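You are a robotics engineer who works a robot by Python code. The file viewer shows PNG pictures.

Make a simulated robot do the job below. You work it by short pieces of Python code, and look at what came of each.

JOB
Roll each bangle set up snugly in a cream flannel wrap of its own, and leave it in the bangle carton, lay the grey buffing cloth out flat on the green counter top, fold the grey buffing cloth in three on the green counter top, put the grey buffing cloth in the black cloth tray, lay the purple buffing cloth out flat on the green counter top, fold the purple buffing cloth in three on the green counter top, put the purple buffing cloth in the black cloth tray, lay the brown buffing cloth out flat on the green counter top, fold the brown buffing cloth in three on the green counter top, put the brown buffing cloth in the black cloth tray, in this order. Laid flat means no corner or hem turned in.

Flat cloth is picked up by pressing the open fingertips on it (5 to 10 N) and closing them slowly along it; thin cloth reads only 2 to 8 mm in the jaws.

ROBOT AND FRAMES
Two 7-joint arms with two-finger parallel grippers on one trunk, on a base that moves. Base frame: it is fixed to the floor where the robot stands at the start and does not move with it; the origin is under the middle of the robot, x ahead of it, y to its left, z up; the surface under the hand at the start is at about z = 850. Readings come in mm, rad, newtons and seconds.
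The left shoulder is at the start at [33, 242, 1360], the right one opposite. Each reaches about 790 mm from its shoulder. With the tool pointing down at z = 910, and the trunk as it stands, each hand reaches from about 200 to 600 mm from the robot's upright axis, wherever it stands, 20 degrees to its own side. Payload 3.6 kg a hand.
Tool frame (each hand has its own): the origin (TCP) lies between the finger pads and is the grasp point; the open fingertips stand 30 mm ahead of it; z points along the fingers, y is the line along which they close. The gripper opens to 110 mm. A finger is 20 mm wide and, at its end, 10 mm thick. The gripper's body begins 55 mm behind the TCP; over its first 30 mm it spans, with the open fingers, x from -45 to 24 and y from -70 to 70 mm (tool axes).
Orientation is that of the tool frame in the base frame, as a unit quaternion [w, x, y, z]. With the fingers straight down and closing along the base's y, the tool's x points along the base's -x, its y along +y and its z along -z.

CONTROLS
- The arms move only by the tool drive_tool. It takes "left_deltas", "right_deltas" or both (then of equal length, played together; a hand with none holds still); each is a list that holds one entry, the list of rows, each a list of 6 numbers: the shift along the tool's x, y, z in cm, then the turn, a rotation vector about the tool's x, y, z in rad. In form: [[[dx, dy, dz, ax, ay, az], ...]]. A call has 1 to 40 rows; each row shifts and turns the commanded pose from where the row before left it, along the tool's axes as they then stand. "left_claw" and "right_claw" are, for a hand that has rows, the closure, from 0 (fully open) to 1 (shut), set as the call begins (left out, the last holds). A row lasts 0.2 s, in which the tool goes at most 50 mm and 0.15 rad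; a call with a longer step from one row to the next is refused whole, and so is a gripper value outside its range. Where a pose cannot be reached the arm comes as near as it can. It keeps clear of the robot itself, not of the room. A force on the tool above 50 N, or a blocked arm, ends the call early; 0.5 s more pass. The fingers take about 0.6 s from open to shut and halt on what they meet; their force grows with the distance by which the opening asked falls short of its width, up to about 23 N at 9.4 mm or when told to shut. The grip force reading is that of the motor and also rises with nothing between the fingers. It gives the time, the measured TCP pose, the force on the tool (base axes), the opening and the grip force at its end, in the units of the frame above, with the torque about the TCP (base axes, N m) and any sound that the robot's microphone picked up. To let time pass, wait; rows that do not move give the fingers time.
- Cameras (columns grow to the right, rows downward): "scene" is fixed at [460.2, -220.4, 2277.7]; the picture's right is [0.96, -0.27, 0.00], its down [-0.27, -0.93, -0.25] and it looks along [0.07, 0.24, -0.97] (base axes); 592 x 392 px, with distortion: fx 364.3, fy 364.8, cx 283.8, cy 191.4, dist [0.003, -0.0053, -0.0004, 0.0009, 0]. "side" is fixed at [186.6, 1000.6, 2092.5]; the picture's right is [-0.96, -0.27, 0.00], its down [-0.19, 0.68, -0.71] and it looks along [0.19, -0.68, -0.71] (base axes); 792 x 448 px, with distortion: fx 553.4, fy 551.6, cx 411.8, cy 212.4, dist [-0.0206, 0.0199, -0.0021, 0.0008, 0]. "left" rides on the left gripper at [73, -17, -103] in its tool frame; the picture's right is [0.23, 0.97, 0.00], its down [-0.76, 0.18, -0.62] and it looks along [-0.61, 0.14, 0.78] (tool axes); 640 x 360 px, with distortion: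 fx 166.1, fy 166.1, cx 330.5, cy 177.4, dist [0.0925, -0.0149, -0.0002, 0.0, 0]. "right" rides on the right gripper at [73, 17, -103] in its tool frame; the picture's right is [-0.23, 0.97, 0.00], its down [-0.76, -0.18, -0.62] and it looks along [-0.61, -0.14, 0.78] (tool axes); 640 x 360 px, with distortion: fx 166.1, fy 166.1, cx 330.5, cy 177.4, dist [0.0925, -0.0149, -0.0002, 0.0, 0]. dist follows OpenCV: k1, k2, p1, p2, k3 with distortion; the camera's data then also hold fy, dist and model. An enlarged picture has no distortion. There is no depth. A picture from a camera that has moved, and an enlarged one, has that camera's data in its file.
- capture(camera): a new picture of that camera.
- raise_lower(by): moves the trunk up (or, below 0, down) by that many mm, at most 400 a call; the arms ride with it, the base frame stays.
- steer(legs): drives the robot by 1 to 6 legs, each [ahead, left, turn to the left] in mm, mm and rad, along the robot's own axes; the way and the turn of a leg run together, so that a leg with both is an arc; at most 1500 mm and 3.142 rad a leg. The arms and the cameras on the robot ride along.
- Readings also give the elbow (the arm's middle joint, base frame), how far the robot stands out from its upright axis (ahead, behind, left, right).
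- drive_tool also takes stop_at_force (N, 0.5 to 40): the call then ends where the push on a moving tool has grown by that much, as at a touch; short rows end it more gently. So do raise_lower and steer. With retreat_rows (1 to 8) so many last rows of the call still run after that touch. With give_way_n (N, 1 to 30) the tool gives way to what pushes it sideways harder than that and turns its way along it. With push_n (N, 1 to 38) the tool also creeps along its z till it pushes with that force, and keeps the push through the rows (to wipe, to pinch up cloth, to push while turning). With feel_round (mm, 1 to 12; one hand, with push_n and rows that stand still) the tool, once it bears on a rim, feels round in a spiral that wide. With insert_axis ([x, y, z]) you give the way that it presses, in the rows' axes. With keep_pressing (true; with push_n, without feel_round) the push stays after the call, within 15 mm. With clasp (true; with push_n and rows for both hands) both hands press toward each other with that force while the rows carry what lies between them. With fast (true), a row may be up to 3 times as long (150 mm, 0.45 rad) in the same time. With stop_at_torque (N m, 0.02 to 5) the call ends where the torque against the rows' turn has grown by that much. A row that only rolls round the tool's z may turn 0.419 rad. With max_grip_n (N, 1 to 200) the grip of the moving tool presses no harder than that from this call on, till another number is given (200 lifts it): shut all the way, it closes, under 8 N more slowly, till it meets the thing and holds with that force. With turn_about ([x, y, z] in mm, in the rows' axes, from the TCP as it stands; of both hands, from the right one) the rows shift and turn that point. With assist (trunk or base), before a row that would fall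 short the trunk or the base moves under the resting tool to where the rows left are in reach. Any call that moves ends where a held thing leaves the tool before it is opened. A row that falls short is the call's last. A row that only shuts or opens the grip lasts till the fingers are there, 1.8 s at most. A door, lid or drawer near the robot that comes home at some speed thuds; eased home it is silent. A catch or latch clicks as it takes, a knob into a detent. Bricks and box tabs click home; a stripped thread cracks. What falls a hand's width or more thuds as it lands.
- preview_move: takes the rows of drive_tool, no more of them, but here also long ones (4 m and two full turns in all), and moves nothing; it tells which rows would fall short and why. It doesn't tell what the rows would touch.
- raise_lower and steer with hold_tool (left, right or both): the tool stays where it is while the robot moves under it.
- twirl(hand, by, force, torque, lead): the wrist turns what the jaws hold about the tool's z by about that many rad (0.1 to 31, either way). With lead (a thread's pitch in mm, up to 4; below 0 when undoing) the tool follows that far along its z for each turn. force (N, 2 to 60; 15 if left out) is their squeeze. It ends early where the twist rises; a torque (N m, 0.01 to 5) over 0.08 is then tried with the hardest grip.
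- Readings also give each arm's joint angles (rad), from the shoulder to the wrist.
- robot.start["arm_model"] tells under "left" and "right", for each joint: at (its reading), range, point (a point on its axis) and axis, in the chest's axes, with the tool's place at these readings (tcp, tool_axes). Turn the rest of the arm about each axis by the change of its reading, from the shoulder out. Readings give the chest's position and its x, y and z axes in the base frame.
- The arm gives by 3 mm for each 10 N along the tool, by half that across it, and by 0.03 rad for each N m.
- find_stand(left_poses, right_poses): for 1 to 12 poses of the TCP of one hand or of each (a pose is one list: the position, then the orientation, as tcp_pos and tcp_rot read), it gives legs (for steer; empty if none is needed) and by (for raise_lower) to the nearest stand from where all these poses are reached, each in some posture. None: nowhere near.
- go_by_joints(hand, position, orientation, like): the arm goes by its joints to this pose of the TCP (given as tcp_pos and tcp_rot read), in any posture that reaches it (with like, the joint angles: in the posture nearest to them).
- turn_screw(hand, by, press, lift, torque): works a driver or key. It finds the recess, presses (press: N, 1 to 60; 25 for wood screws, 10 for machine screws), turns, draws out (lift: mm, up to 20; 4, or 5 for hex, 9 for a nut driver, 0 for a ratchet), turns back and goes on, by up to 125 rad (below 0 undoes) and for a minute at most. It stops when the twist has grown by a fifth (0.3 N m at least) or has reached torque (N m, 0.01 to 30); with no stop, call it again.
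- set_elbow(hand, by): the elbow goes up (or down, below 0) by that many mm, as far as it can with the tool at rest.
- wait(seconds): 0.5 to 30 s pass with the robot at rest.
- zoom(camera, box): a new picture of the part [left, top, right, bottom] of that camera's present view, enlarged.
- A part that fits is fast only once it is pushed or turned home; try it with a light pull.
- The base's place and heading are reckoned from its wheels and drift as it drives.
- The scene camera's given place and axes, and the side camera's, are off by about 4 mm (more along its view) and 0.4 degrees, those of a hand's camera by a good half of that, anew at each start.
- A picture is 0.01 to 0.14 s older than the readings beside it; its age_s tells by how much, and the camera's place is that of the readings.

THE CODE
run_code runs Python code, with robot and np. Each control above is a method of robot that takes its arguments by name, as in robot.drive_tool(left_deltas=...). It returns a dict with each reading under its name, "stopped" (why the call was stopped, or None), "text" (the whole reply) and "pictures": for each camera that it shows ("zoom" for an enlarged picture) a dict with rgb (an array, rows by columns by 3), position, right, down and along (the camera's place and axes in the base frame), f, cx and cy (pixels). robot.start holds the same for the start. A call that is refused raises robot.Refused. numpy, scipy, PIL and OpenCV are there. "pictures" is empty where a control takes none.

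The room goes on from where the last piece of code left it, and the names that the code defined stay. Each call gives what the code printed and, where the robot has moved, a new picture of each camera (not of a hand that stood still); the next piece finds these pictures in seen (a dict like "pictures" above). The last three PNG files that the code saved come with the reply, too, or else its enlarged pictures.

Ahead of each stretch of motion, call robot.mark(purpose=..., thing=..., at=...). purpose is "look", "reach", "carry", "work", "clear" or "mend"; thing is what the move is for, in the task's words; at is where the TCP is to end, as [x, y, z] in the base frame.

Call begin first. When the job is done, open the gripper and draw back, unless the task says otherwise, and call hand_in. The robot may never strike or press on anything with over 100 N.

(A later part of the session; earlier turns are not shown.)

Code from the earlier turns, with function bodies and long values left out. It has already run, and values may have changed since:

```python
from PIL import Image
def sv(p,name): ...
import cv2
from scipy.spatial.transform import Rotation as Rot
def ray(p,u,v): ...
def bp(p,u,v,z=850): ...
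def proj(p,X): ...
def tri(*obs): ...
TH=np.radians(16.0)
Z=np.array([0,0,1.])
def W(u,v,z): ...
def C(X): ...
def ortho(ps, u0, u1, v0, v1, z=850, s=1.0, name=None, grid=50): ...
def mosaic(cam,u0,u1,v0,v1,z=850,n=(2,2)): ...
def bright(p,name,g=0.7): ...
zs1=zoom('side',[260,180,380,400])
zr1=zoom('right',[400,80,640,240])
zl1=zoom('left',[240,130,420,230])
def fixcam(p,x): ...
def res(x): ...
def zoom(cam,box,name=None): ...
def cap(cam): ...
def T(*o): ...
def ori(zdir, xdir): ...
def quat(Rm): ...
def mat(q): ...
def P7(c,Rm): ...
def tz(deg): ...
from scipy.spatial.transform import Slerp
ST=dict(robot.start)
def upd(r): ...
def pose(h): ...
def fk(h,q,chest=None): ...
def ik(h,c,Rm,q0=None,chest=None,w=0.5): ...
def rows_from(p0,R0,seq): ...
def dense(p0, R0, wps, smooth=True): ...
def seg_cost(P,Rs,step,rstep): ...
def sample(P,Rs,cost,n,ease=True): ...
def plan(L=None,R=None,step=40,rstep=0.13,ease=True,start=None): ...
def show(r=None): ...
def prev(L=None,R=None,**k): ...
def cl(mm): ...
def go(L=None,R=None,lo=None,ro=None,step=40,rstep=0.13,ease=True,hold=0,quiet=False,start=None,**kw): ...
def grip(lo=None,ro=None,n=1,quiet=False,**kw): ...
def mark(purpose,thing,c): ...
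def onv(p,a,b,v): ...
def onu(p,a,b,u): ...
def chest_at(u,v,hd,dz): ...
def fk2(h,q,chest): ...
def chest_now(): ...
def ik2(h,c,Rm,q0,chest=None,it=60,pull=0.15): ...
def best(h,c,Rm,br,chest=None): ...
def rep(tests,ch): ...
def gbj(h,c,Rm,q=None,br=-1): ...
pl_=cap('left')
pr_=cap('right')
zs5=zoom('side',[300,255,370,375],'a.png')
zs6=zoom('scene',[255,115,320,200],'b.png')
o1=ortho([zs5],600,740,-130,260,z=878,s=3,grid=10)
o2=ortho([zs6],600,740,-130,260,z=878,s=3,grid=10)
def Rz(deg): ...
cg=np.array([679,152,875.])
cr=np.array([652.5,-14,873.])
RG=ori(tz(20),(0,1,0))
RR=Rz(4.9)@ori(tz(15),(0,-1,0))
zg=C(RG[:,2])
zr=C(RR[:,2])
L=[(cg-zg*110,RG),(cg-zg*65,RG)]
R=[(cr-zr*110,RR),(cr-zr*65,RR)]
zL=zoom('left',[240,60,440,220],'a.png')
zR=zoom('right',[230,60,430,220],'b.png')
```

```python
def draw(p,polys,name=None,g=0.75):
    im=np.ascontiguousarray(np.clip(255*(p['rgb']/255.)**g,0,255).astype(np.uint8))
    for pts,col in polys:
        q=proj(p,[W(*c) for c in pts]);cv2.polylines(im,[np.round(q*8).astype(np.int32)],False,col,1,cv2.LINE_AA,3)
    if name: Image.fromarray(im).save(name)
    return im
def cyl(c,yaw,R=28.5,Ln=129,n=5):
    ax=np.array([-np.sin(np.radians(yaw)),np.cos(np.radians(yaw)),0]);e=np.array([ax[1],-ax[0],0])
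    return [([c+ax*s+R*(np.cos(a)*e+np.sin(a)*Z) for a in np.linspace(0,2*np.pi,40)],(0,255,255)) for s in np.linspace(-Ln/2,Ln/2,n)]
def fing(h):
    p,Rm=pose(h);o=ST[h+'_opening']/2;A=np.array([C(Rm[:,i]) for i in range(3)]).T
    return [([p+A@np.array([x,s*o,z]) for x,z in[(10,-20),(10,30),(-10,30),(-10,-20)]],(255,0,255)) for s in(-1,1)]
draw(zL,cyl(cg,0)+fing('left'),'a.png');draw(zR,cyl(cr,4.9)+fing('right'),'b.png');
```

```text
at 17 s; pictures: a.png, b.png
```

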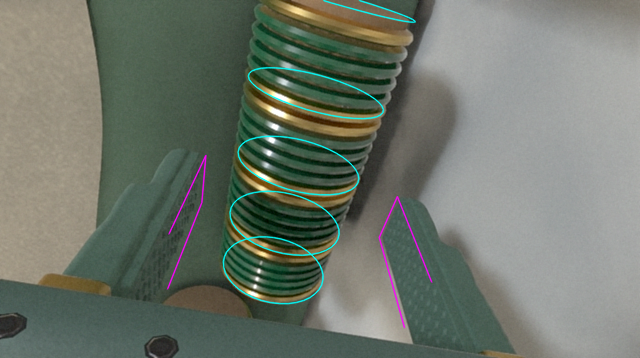

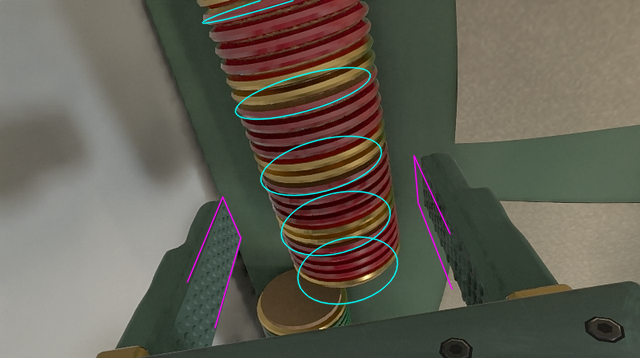

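```python
cr=np.array([652,-20,874.]);cg=np.array([679.5,152,875.])
r=go(L=[(cg-zg*19,RG)],R=[(cr-zr*19,RR)],step=8,stop_at_force=4)
if not r['stopped']:
    r=grip(lo=0,ro=0,n=2,max_grip_n=15)
```

```text
l: p[673.2 150.8 892.3] z[ 34.   0. -94.] x[ -0. 100.   0.] F[ 0.1 -0.   0.4] open 74.0 g 0.0 q[ 78.   6. -75.  50.  78. -86. -20.]
 r: p[646.9 -20.5 892.6] z[ 26.   2. -97.] x[   9. -100.    1.] F[ 0.   0.  -0.1] open 74.0 g 0.1 q[ 84.  13. -88.  59.  93. -84. -23.]
 t 19.2 stopped: None chest [  59.7   79.1 1199.6]
  | left joints allow a turn about the tool's z of: [2.618, -3.491]
  | right joints allow a turn about the tool's z of: [3.316, -2.618]
 l: p[673.4 151.3 892.7] z[ 34.   0. -94.] x[ -0. 100.   0.] F[-1.1  0.2  2.4] open 58.6 g 14.1 q[ 78.   6. -74.  50.  78. -86. -20.]
 r: p[647.1 -21.  893. ] z[ 26.   2. -97.] x[   9. -100.   -0.] F[ 0.2 -0.2 -0.2] open 58.8 g 13.9 q[ 84.  14. -88.  59.  93. -84. -23.]
 t 20.4 stopped: None chest [  59.5   79.1 1199.7]
  | left joints allow a turn about the tool's z of: [2.618, -3.491]
  | right joints allow a turn about the tool's z of: [3.316, -2.618]
at 20 s; pictures: scene, right, left, side
```

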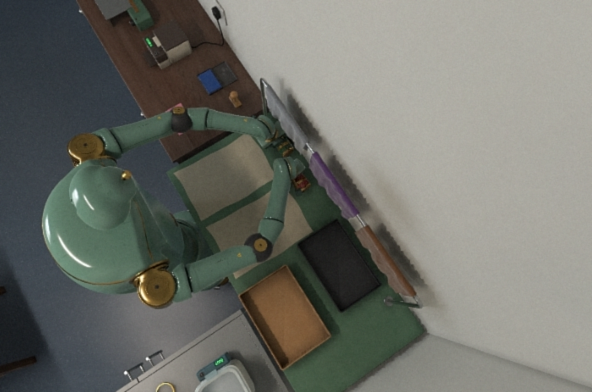

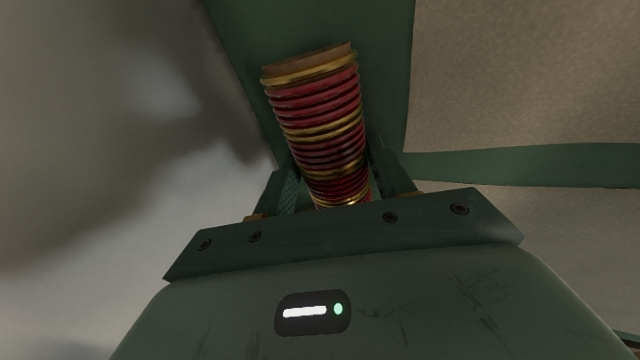

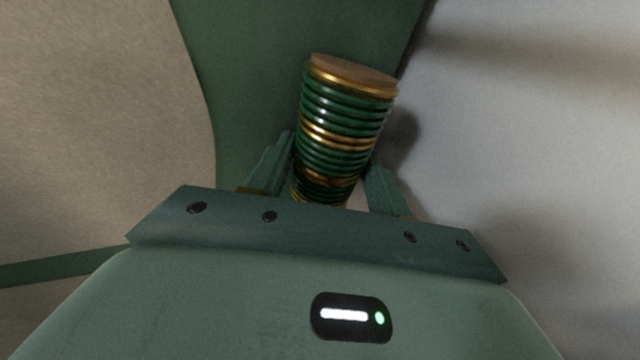

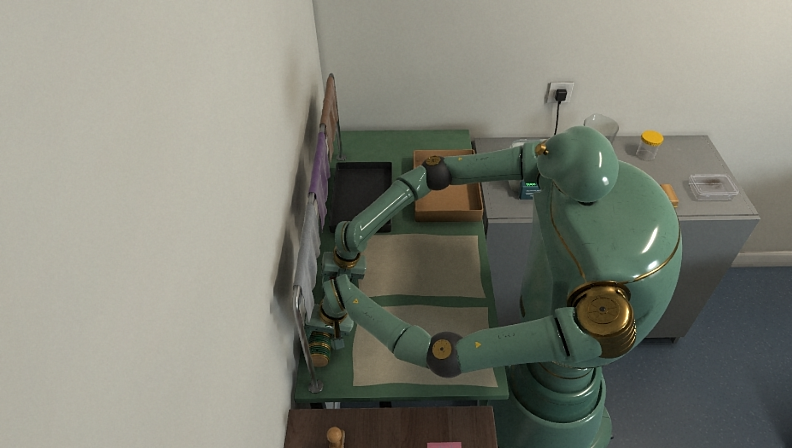

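```python
RLv=Rz(-0.8)@ori(tz(0),(0,1,0));RRv=Rz(-0.8)@ori(tz(0),(0,-1,0))
pL,_=pose('left');pR,_=pose('right')
def mixR(A,B,t): return Slerp([0,1],Rot.from_matrix([A,B]))(t).as_matrix()
L=[(pL+[-12,0,28],RG),((600,152,935),mixR(RG,RLv,.25)),((430,152,935),RLv),((402,152,920),RLv),((400,152,903),RLv)]
R=[(pR+[-8,0,28],RR),((590,-50,935),mixR(RR,RRv,.25)),((432,-120,935),RRv),((405,-124,920),RRv),((403,-124,903),RRv)]
prev(L=L,R=R,step=28)
mark('carry','bangle sets',(400,152,896))
r=go(L=L,R=R,step=28,hold=2)
```

```text
n [13, 13] every row is in reach
 l: p[399.2 152.7 901.7] z[   0.   -0. -100.] x[  2. 100.  -0.] F[ 0.3  0.1 -1.3] open 58.6 g 13.7 q[  76.   28.  -86.  114.  106. -112.   32.]
 r: p[ 402.9 -124.   902.6] z[   0.   -0. -100.] x[  -1. -100.    0.] F[ 0.   0.1 -1.6] open 58.6 g 13.7 q[ 87.  50. -98. 122. 104. -96.  13.]
 t 23.6 stopped: None chest [  59.3   79.  1200.4]
  | left joints allow a turn about the tool's z of: [3.84, -2.443]
  | right joints allow a turn about the tool's z of: [2.793, -3.316]
at 24 s; pictures: scene, right, left, side
```

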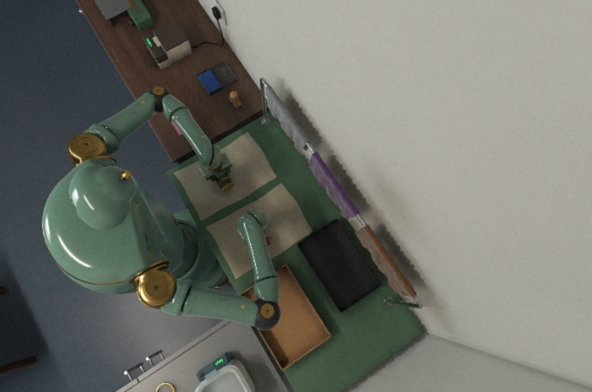

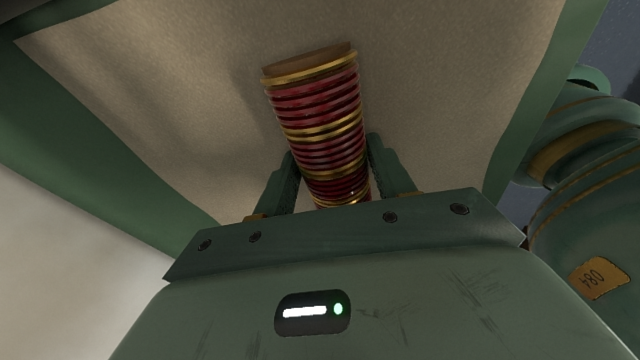

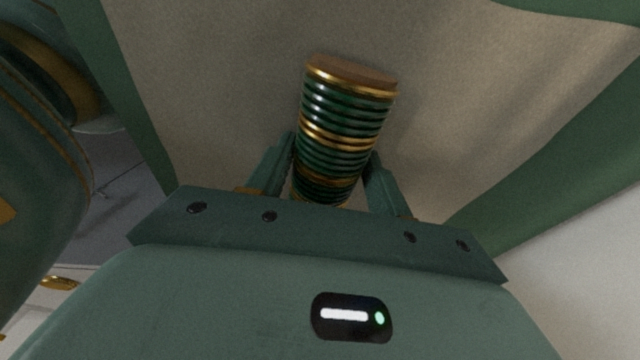

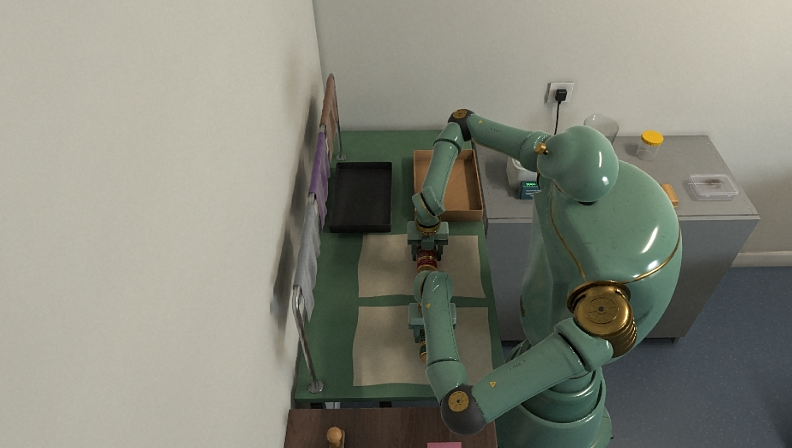

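```python
r=go(L=[((400,152,897),RLv)],R=[((403,-124,897),RRv)],step=3,hold=5,push_n=2)
pl_=cap('left');pr_=cap('right')
o1=ortho([pl_],200,640,0,320,s=1.4);o2=ortho([pr_],200,640,-280,40,s=1.4)
Image.fromarray(np.hstack([o1,o2])).save('c.png')
```

```text
l: p[399.9 151.4 894.3] z[   0.   -0. -100.] x[  1. 100.  -0.] F[ 0.3 -0.3  0.8] open 58.6 g 13.5 q[  75.   28.  -86.  114.  105. -111.   31.]
 r: p[ 403.1 -123.8  896.8] z[   0.   -0. -100.] x[  -1. -100.    0.] F[0.1 0.2 0. ] open 58.6 g 13.1 q[ 86.  50. -98. 121. 103. -95.  12.]
 t 25.2 stopped: None chest [  59.3   78.9 1200.3]
  | left joints allow a turn about the tool's z of: [3.665, -2.443]
  | right joints allow a turn about the tool's z of: [2.793, -3.316]
at 25 s; pictures: scene, right, left, side, c.png
```

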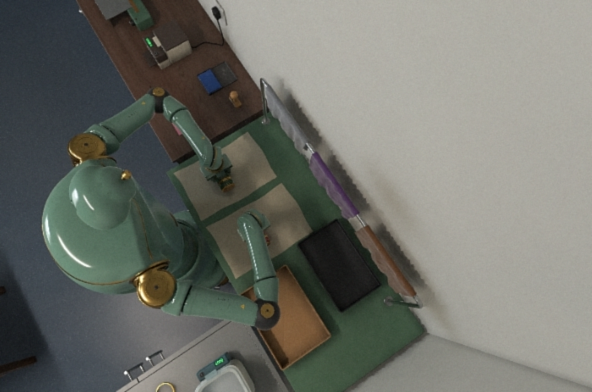

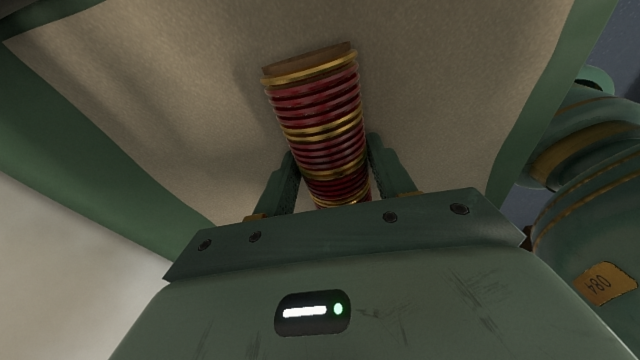

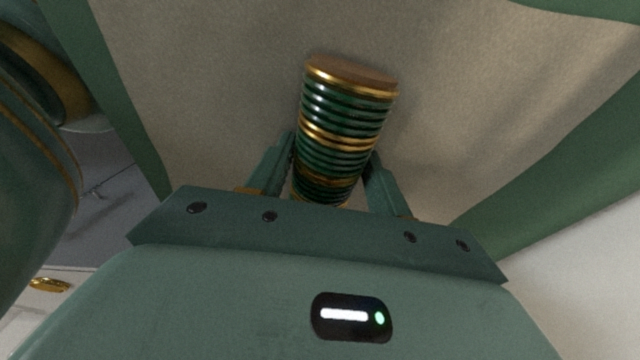

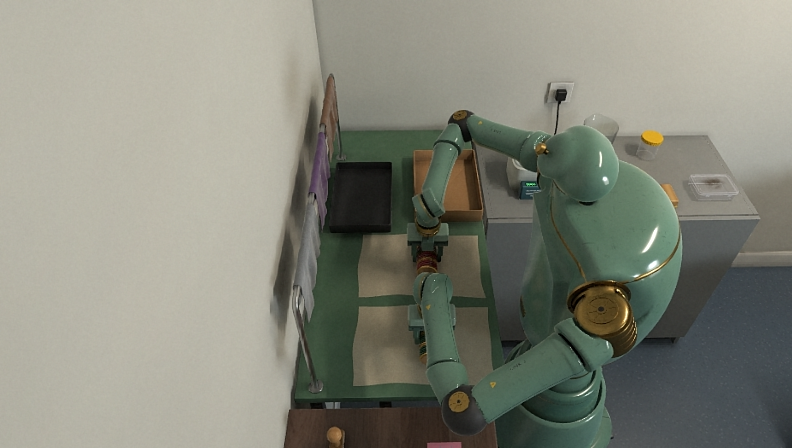

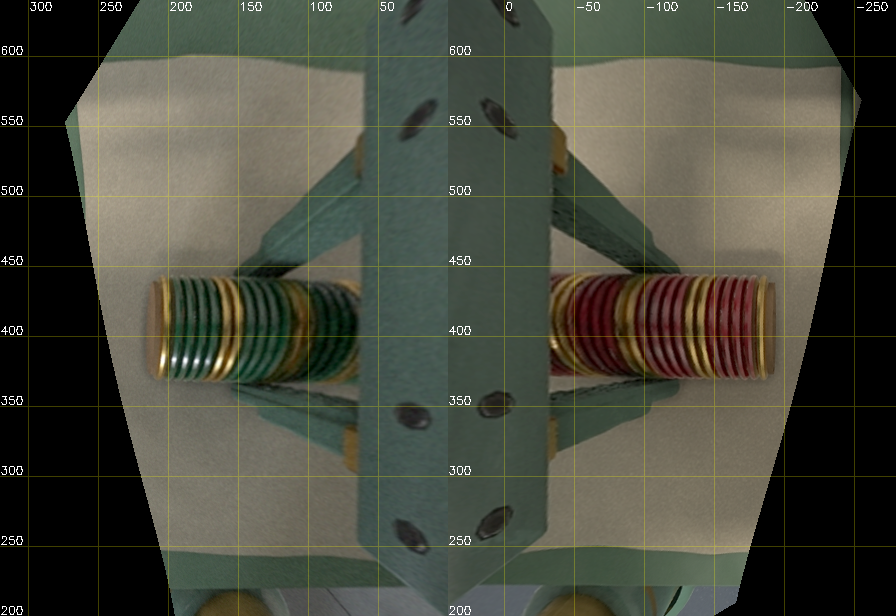

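```python
def chest_at(u,v,hd,dz):
    a=TH+np.radians(hd);Rm=Rot.from_rotvec([0,0,a]).as_matrix();pt=0.0374+0.098*(-dz/160)
    return W(u,v,0)+Rm@np.array([14+35*(-dz/160),0,1360+dz]),Rm@Rot.from_rotvec([0,pt,0]).as_matrix()
tt=[('left','p1',(268,224,880),RLv),('right','p1',(268,72,880),RRv),('left','p2',(270,-42,880),RLv),('right','p2',(270,-196,880),RRv),('right','p2hi',(290,-196,960),RRv),('left','p1hi',(290,224,960),RLv),
('right','roll1',(580,145,895),ori(tz(20),(0,-1,0)))]
for dz in(-60,-100):
    print(dz);rep(tt,chest_at(10,79,0,dz))
```

```text
-60
l p1       | [  3  23 -39 126 145 139  84] ez1005              | [  65   40 -110  126   74  -90   32] ez1163      
r p1       | [ 19   8 -62 111 143 141 103] ez1000              | [  57   15 -100  111   82 -104   44] ez1107      
l p2       | [  61  -10 -104   86 -152   98  162] ez1129       | [  48   -8  -91   86   81 -113   40] ez1079      
r p2       | [-13  19  -4 128 145 138  54] ez1008              | [  65   65 -110  128   69  -76    8] ez1213      
r p2hi     | [  60   70  -88  136 -148   93  132] ez1224       | [ 67  70 -96 136  87 -90   8] ez1236             
l p1hi     | [  72   42 -101  133 -151  100  153] ez1200       | [  73   42 -102  133   91  -99   34] ez1201      
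r roll1    | [  70  -18  -99   28 -137   68  129] ez1178       | [ 67 -18 -85  28  68 -72 -15] ez1168             
-100
l p1       | [ 16  32 -50 133 153 144  96] ez990               | [  68   41 -106  133   80  -97   37] ez1134      
r p1       | [ 32  12 -71 117 153 146 114] ez985               | [  60   15  -97  117   89 -113   52] ez1077      
l p2       | [ 32 -12 -72  93 147 143 113] ez995               | [  54   -8  -91   93   89 -119   49] ez1056      
r p2       | [  59   70  -97  136 -155   86  139] ez1177       | [  71   69 -110  136   74  -81   10] ez1192      
r p2hi     | [  67   73  -87  142 -144   98  131] ez1204       | [ 77  73 -98 142  95 -94  11] ez1217             
l p1hi     | [  76   43  -96  139 -148  107  152] ez1173       | [  66   43  -86  139  103 -117   42] ez1138      
r roll1    | [  78  -11 -101   46 -137   75  136] ez1163       | [ 71 -10 -84  46  71 -83  -4] ez1134
at 25 s; pictures: none, as the robot has not moved
```

```python
mark('clear','bangle sets',(400,152,965))
r=grip(lo=76,ro=76,n=2,quiet=True)
r=upd(robot.raise_lower(by=70));show(r)
L=[((330,90,962),RLv),((282,-20,935),RLv),((272,-42,900),RLv)]
R=[((335,-160,962),RRv),((280,-192,935),RRv),((270,-196,900),RRv)]
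p=prev(L=L,R=R)
if 'every row' in p['text']:
    mark('reach','cream flannel wrap',(272,-42,880))
    r=go(L=L,R=R,lo=32,ro=32,step=35)
pl_=cap('left');pr_=cap('right')
zL=zoom('left',[230,50,430,210]);zR=zoom('right',[230,50,430,210])
draw(zL,fing('left'),'a.png');draw(zR,fing('right'),'b.png')
o1=ortho([pl_],200,480,-160,60,s=2,grid=20);o2=ortho([pr_],200,480,-290,-70,s=2,grid=20)
Image.fromarray(np.hstack([o1,o2])).save('c.png')
```

```text
l: p[400.8 151.6 962.6] z[   0.   -0. -100.] x[  1. 100.  -0.] F[0.4 0.2 0.1] open 75.7 g 0.1 q[  85.   26. -100.  110.  105.  -95.   24.]
 r: p[ 403.5 -123.6  965.7] z[  -0.   -0. -100.] x[  -1. -100.    0.] F[0.  0.1 0. ] open 75.7 g 0.0 q[ 81.  49. -95. 117. 104. -97.  10.]
 t 27.7 stopped: None chest [  41.7   79.2 1269. ]
n [8, 8] every row is in reach
 l: p[270.4 -41.5 900.9] z[   0.    0. -100.] x[  2. 100.   0.] F[ 0.2 -0.1  0.4] open 33.5 g 0.0 q[  75.  -12. -108.   93.   98.  -94.   47.]
 r: p[ 268.8 -196.   900.1] z[   1.   -0. -100.] x[  -1. -100.    0.] F[-0.1  0.1  0.2] open 33.7 g 0.1 q[  65.   70. -102.  137.   77.  -85.    9.]
 t 30.0 stopped: None chest [  40.3   79.2 1270.4]
  | left joints allow a turn about the tool's z of: [3.84, -2.269]
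  | right joints allow a turn about the tool's z of: [2.793, -3.142]
at 30 s; pictures: scene, right, left, side, a.png, b.png, c.png
```

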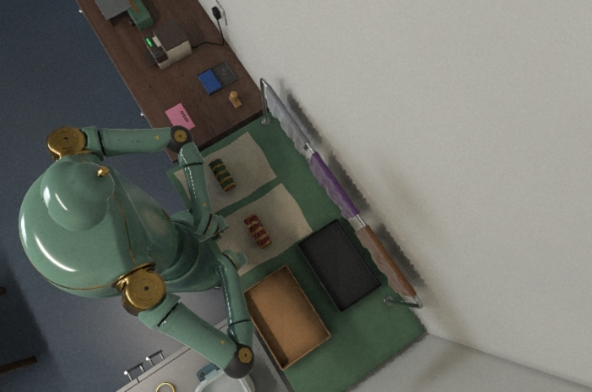

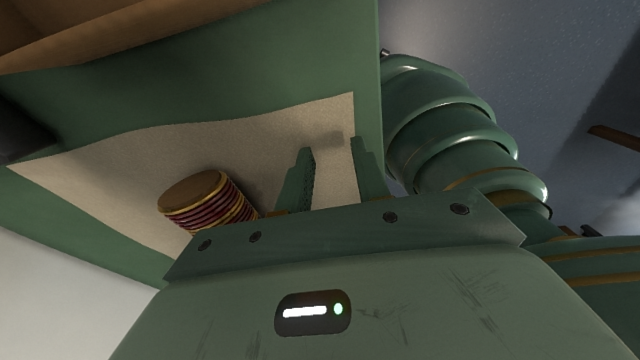

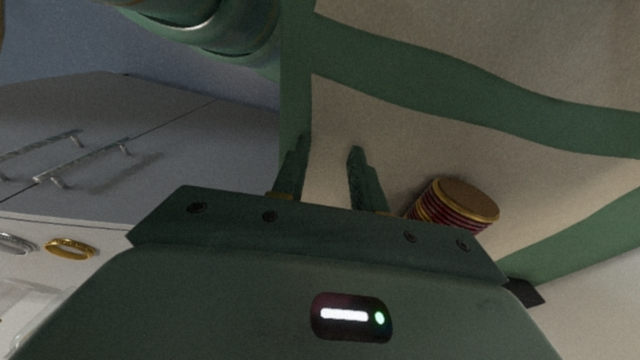

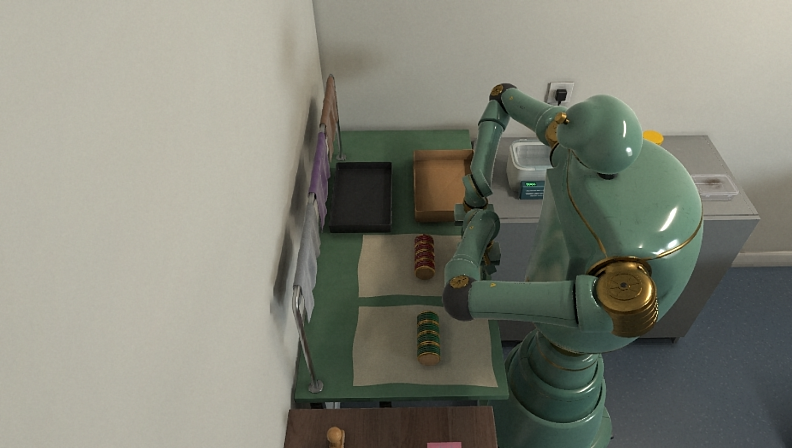

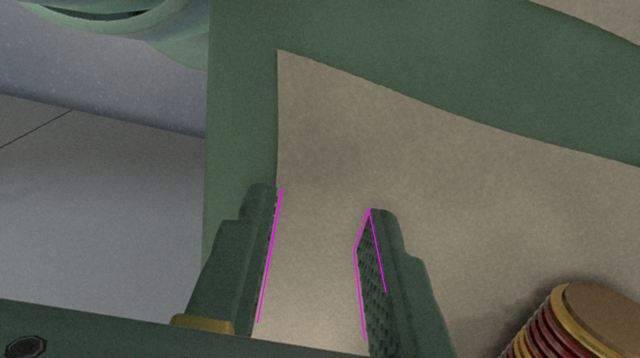

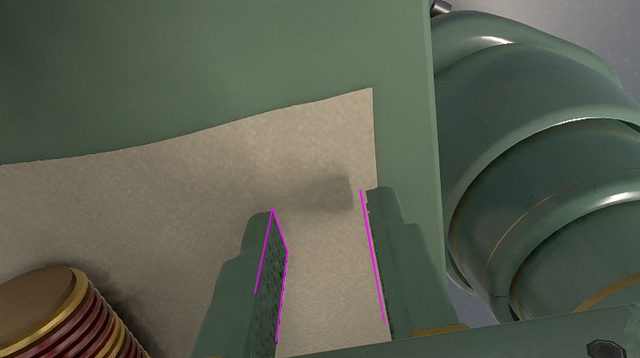

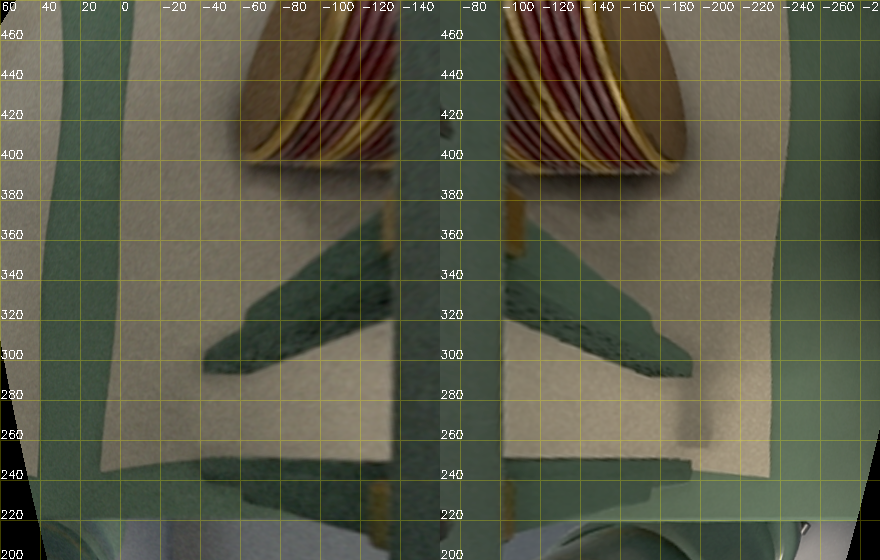

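```python
mark('reach','cream flannel wrap',(275,-39,878))
r=go(L=[((275,-39,881),RLv)],R=[((270,-196,881),RRv)],step=7,hold=7,push_n=7)
zt={h:pose(h)[0][2] for h in('left','right')}
r=grip(lo=0,ro=0,n=8,push_n=7,max_grip_n=200)
zL=zoom('left',[230,50,430,210],'a.png');zR=zoom('right',[230,50,430,210],'b.png')
```

```text
l: p[275.4 -39.2 878.4] z[   0.   -0. -100.] x[  1. 100.  -0.] F[0.2 0.1 7. ] open 30.2 g 0.6 q[  72.  -11. -109.   91.   94.  -91.   45.]
 r: p[ 270.2 -195.1  880.2] z[  -0.    0. -100.] x[  -2. -100.   -0.] F[0.5 0.8 7.2] open 31.6 g 0.1 q[  63.   68. -102.  133.   74.  -82.    8.]
 t 32.7 stopped: None chest [  39.8   79.7 1270.4]
  | left joints allow a turn about the tool's z of: [3.665, -2.269]
  | right joints allow a turn about the tool's z of: [2.793, -3.142]
 l: p[275.5 -39.1 878.3] z[  -0.    0. -100.] x[  1. 100.   0.] F[ 0.  -0.2  6.6] open 2.7 g 3.1 q[  72.  -11. -109.   90.   95.  -91.   44.]
 r: p[ 269.9 -195.4  880.2] z[  -0.    1. -100.] x[  -2. -100.   -1.] F[-1.   1.9  7.2] open 6.5 g 19.9 q[  63.   68. -102.  133.   74.  -82.    8.]
 t 39.3 stopped: None chest [  39.6   79.8 1270.4]
  | left joints allow a turn about the tool's z of: [3.665, -2.269]
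  | right joints allow a turn about the tool's z of: [2.793, -3.142]
at 39 s; pictures: scene, right, left, side, a.png, b.png
```

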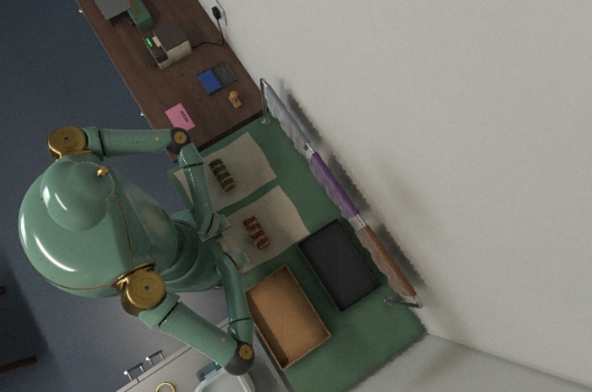

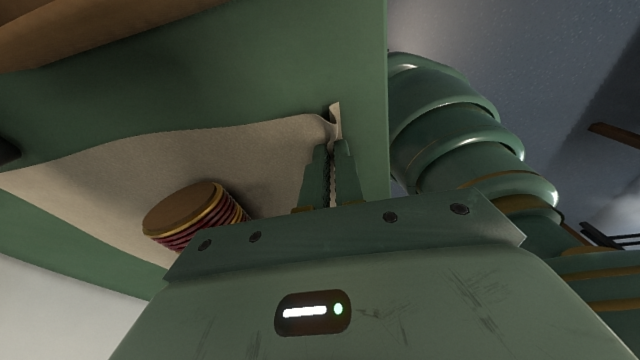

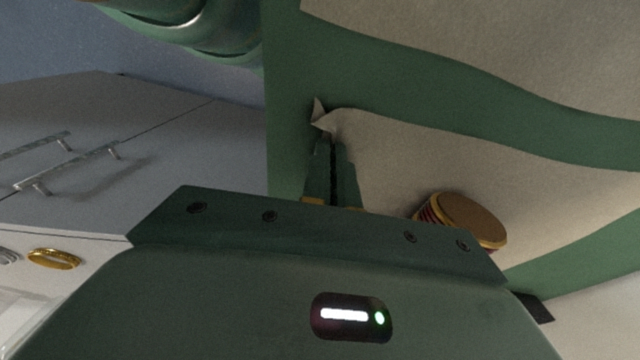

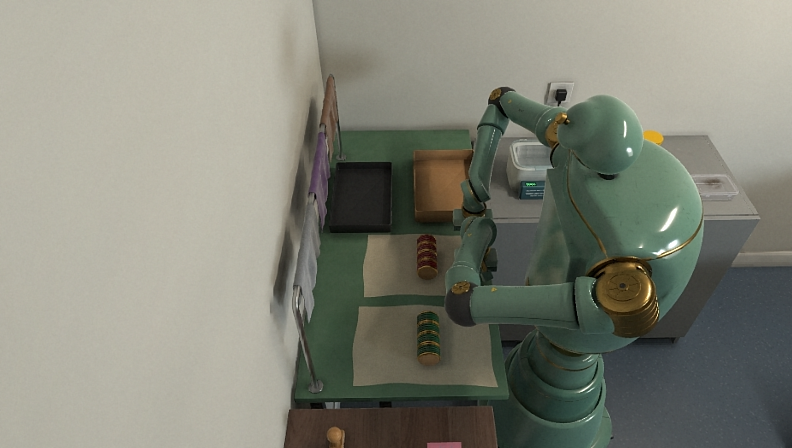

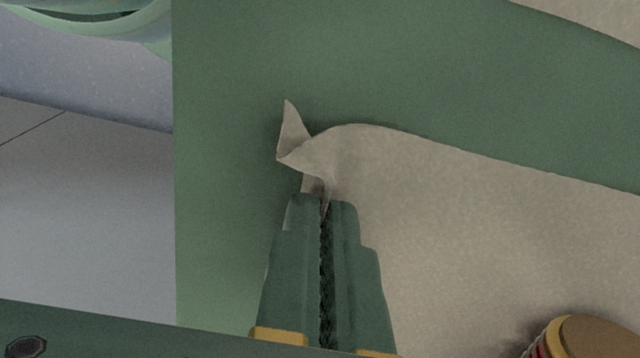

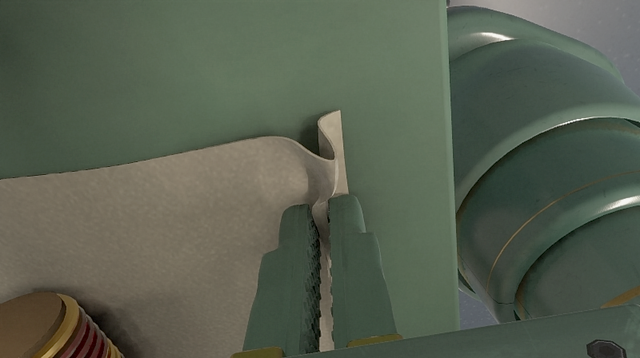

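```python
def top(u0,u1,v0,v1,z=850,s=2,name='c.png',grid=20,cams=('scene','side'),n=(1,1),stack='h'):
    os=[]
    for cam in cams:
        p=cap(cam);ps=[p];h,w=p['rgb'].shape[:2]
        for i in range(n[0]):
            for j in range(n[1]):
                a0=u0+(u1-u0)*i/n[0];a1=u0+(u1-u0)*(i+1)/n[0];b0=v0+(v1-v0)*j/n[1];b1=v0+(v1-v0)*(j+1)/n[1]
                q=proj(p,[W(a,b,z) for a in(a0,a1) for b in (b0,b1)])
                l,t=q.min(0)-2;r_,b=q.max(0)+2;l=max(0,l);t=max(0,t);r_=min(w,r_);b=min(h,b)
                if r_-l>10 and b-t>10 and cam in('scene','side'): ps.append(zoom(cam,[l,t,r_,b]))
        os.append(ortho(ps,u0,u1,v0,v1,z=z,s=s,grid=grid))
    Image.fromarray(np.hstack(os) if stack=='h' else np.vstack(os)).save(name)
top(330,620,-260,290,z=880,s=2,n=(1,2),stack='v')
pl_=cap('left');pr_=cap('right')
draw(pl_,cyl(np.array([410,-118,880.]),-0.8,R=30,n=2),'a.png');draw(pr_,cyl(np.array([410,-124,880.]),-0.8,R=30,n=2),'b.png');
```

```text
at 39 s; pictures: c.png, a.png, b.png
```

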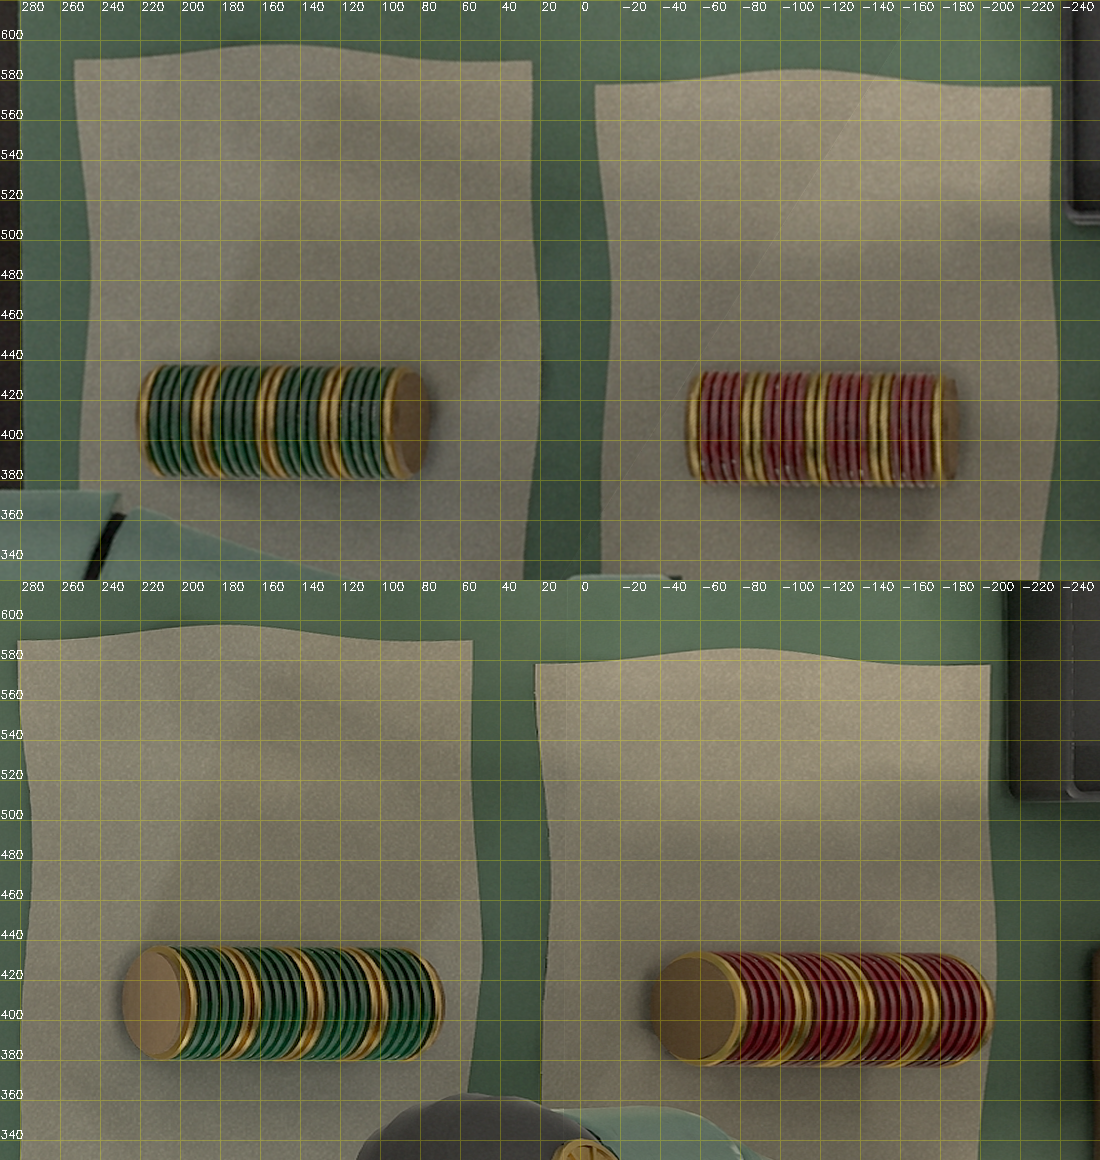

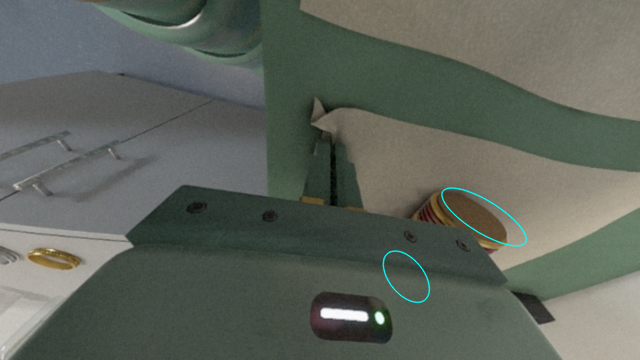

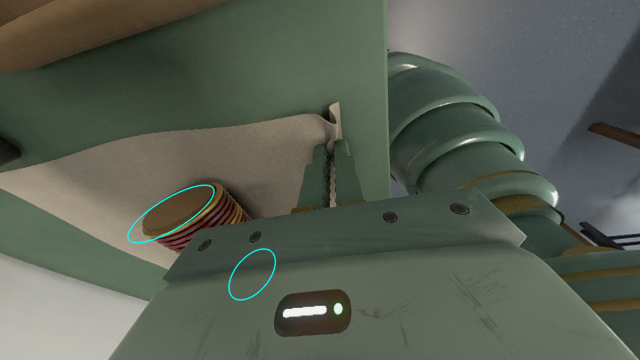

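```python
def invol(uc,zc,Lf,phis,R=31.5):
    o=[]
    for ph in np.radians(phis):
        t=np.array([uc-R*np.sin(ph),zc-R*np.cos(ph)]);d=np.array([-np.cos(ph),np.sin(ph)])
        o.append(t+(Lf-R*ph)*d)
    return o
pts=invol(403,880.5,125,[10,25,45,65,85])
L=[((a+2,-39,b+30),RLv) for a,b in pts];R=[((a-2,-195,b+31),RRv) for a,b in pts]
mark('work','cream flannel wrap',(436,-39,942))
r=go(L=L,R=R,step=18)
zL=zoom('left',[200,40,460,220],'a.png');zR=zoom('right',[200,40,460,220],'b.png');zs=zoom('side',[350,210,500,310],'c.png')
```

```text
l: p[366.3 -39.1 983.3] z[   0.   -0. -100.] x[  1. 100.  -0.] F[ 0.2 -1.3  0.4] open 2.0 g 22.8 q[ 85.  -8. -98.  85. 112. -99.  35.]
 r: p[ 363.4 -195.8  985.4] z[  -0.   -0. -100.] x[  -1. -100.    0.] F[-0.1  1.2 -0.2] open 6.4 g 19.1 q[ 80.  65. -93. 127. 105. -98.   3.]
 t 41.8 stopped: None chest [  40.3   79.1 1270.4]
  | left joints allow a turn about the tool's z of: [3.84, -2.793]
  | right joints allow a turn about the tool's z of: [2.967, -3.142]
at 42 s; pictures: scene, right, left, side, a.png, b.png, c.png
```

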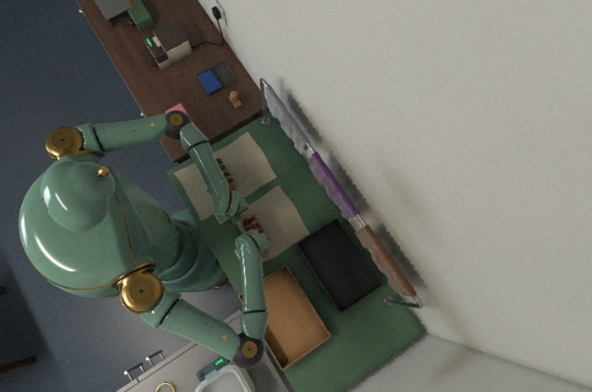

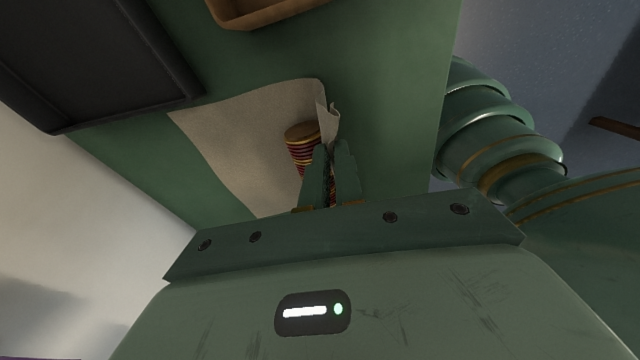

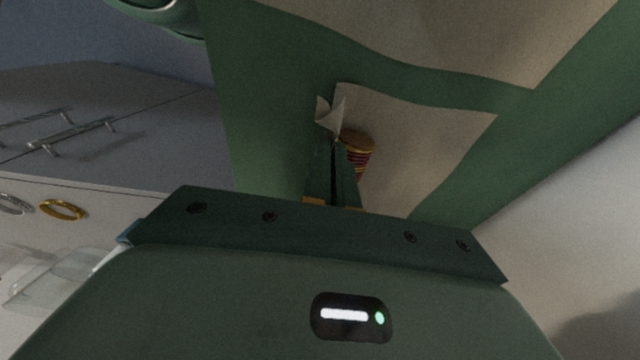

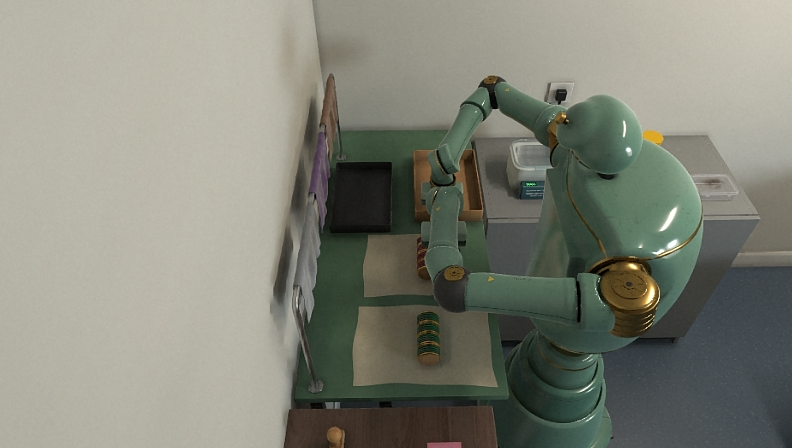

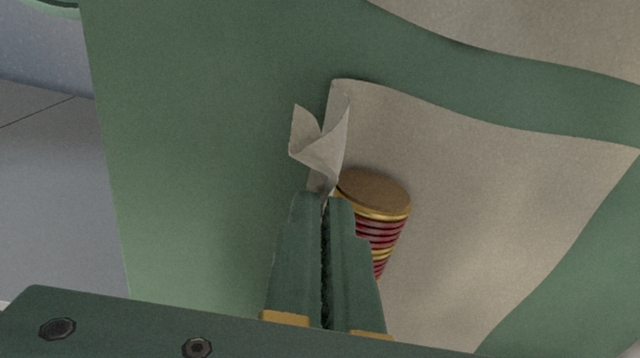

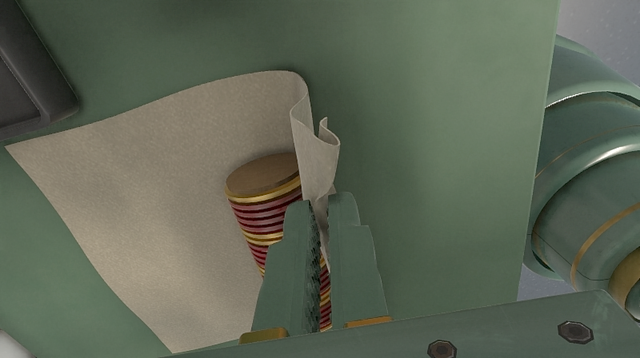

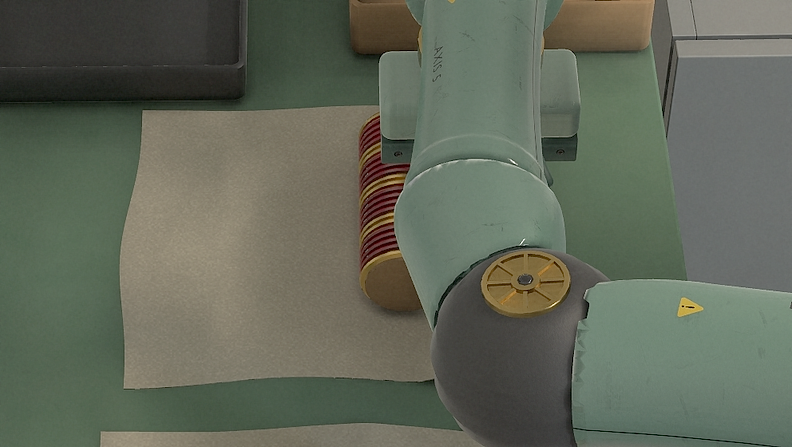

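```python
def tilted(deg,h): return Rz(-0.8)@ori(tz(deg),(0,1,0) if h=='left' else (0,-1,0))
def tipto(c,Rm): return (np.array(c,float)-30*C(Rm[:,2]),Rm)
path=[(a,b,-t) for (a,b),t in zip(invol(403,880.5,127,[105,125,145,165]),[4,8,13,18])]+[(437,914,-24)]
print(np.array(path))
L=[tipto((a+2,-40,b),tilted(t,'left')) for a,b,t in path];R=[tipto((a-2,-194.5,b+1),tilted(t,'right')) for a,b,t in path]
p=prev(L=L,R=R,step=15)
if 'every row' in p['text']: r=go(L=L,R=R,step=15)
zL=zoom('left',[200,40,460,220],'a.png');zR=zoom('right',[200,40,460,220],'b.png');zs=zoom('scene',[200,170,330,290],'c.png')
```

```text
[[390.5 955.6  -4. ]
 [410.6 946.3  -8. ]
 [423.7 933.4 -13. ]
 [429.9 920.3 -18. ]
 [437.  914.  -24. ]]
n [8, 8] left hand would fall short: row 8 (row 8: joint 2 at its end (1 is at the shoulder); short by 7.0 mm and 0.052 rad; the last pose is in reach with the trunk moved by -150.0 mm; with assist the robot looks for a place from which the rows are in reach)
at 42 s; pictures: scene, side, a.png, b.png, c.png
```

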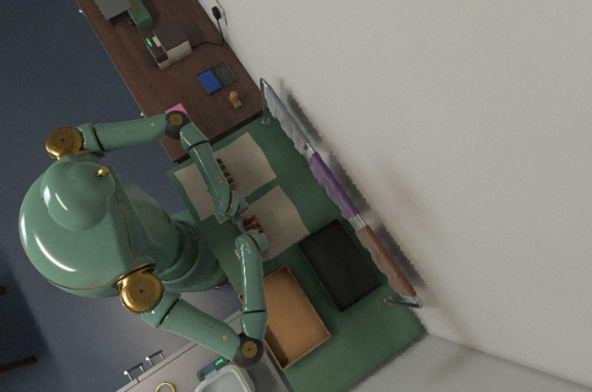

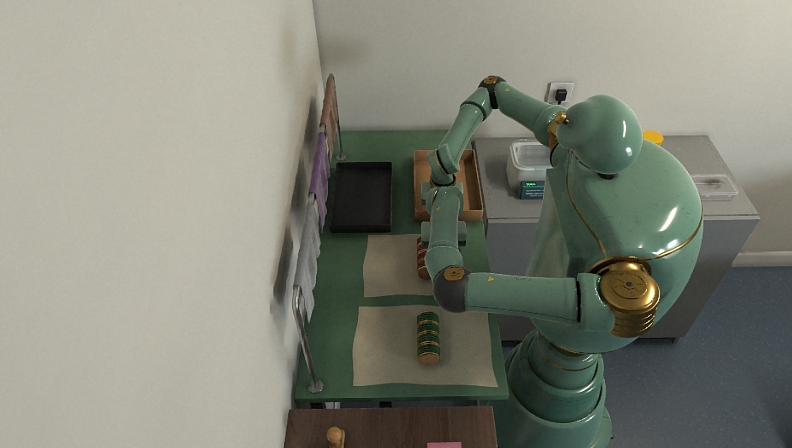

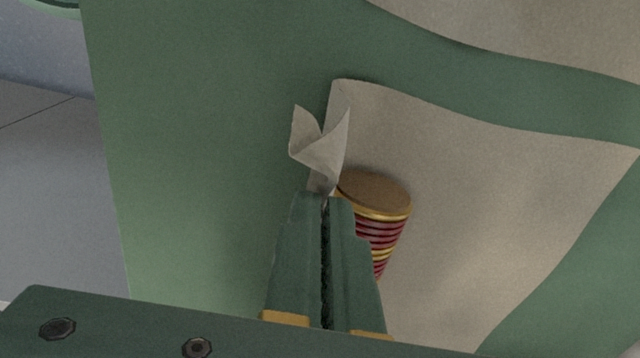

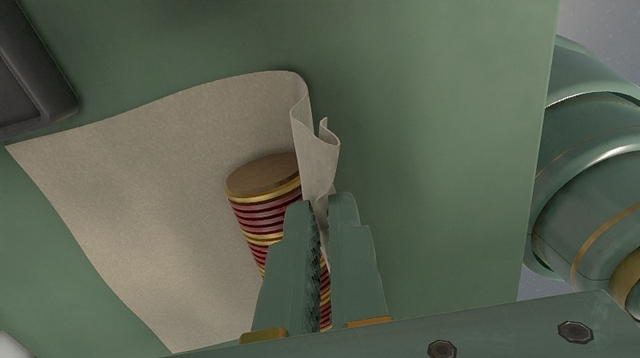

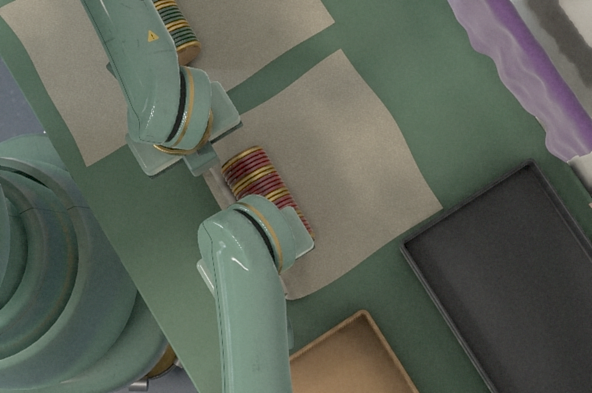

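```python
path=[(a,b,-t) for (a,b),t in zip(invol(403,880.5,127,[105,125,145,165]),[1,3,5,7])]+[(437,914,-8)]
L=[tipto((a+2,-40,b),tilted(t,'left')) for a,b,t in path];R=[tipto((a-2,-194.5,b+1),tilted(t,'right')) for a,b,t in path]
p=prev(L=L,R=R,step=15)
if 'every row' in p['text']: r=go(L=L,R=R,step=15)
zL=zoom('left',[200,40,460,220],'a.png');zR=zoom('right',[200,40,460,220],'b.png');zs=zoom('side',[350,210,500,310],'c.png')
```

```text
n [8, 8] every row is in reach
 l: p[443.1 -40.6 942.2] z[-14.   0. -99.] x[  2. 100.  -0.] F[ 0.5 -0.1 -0.1] open 2.0 g 23.2 q[  78.  -14.  -93.   54.  115. -101.    9.]
 r: p[ 438.7 -195.1  943.9] z[-14.   0. -99.] x[  -2. -100.   -0.] F[-0.   0.2  0. ] open 6.2 g 18.7 q[ 78.  52. -92. 100. 113. -98. -10.]
 t 44.5 stopped: None chest [  40.3   78.8 1270.4]
  | left joints allow a turn about the tool's z of: [3.142, -3.142]
  | right joints allow a turn about the tool's z of: [3.316, -2.967]
at 45 s; pictures: scene, right, left, side, a.png, b.png, c.png
```

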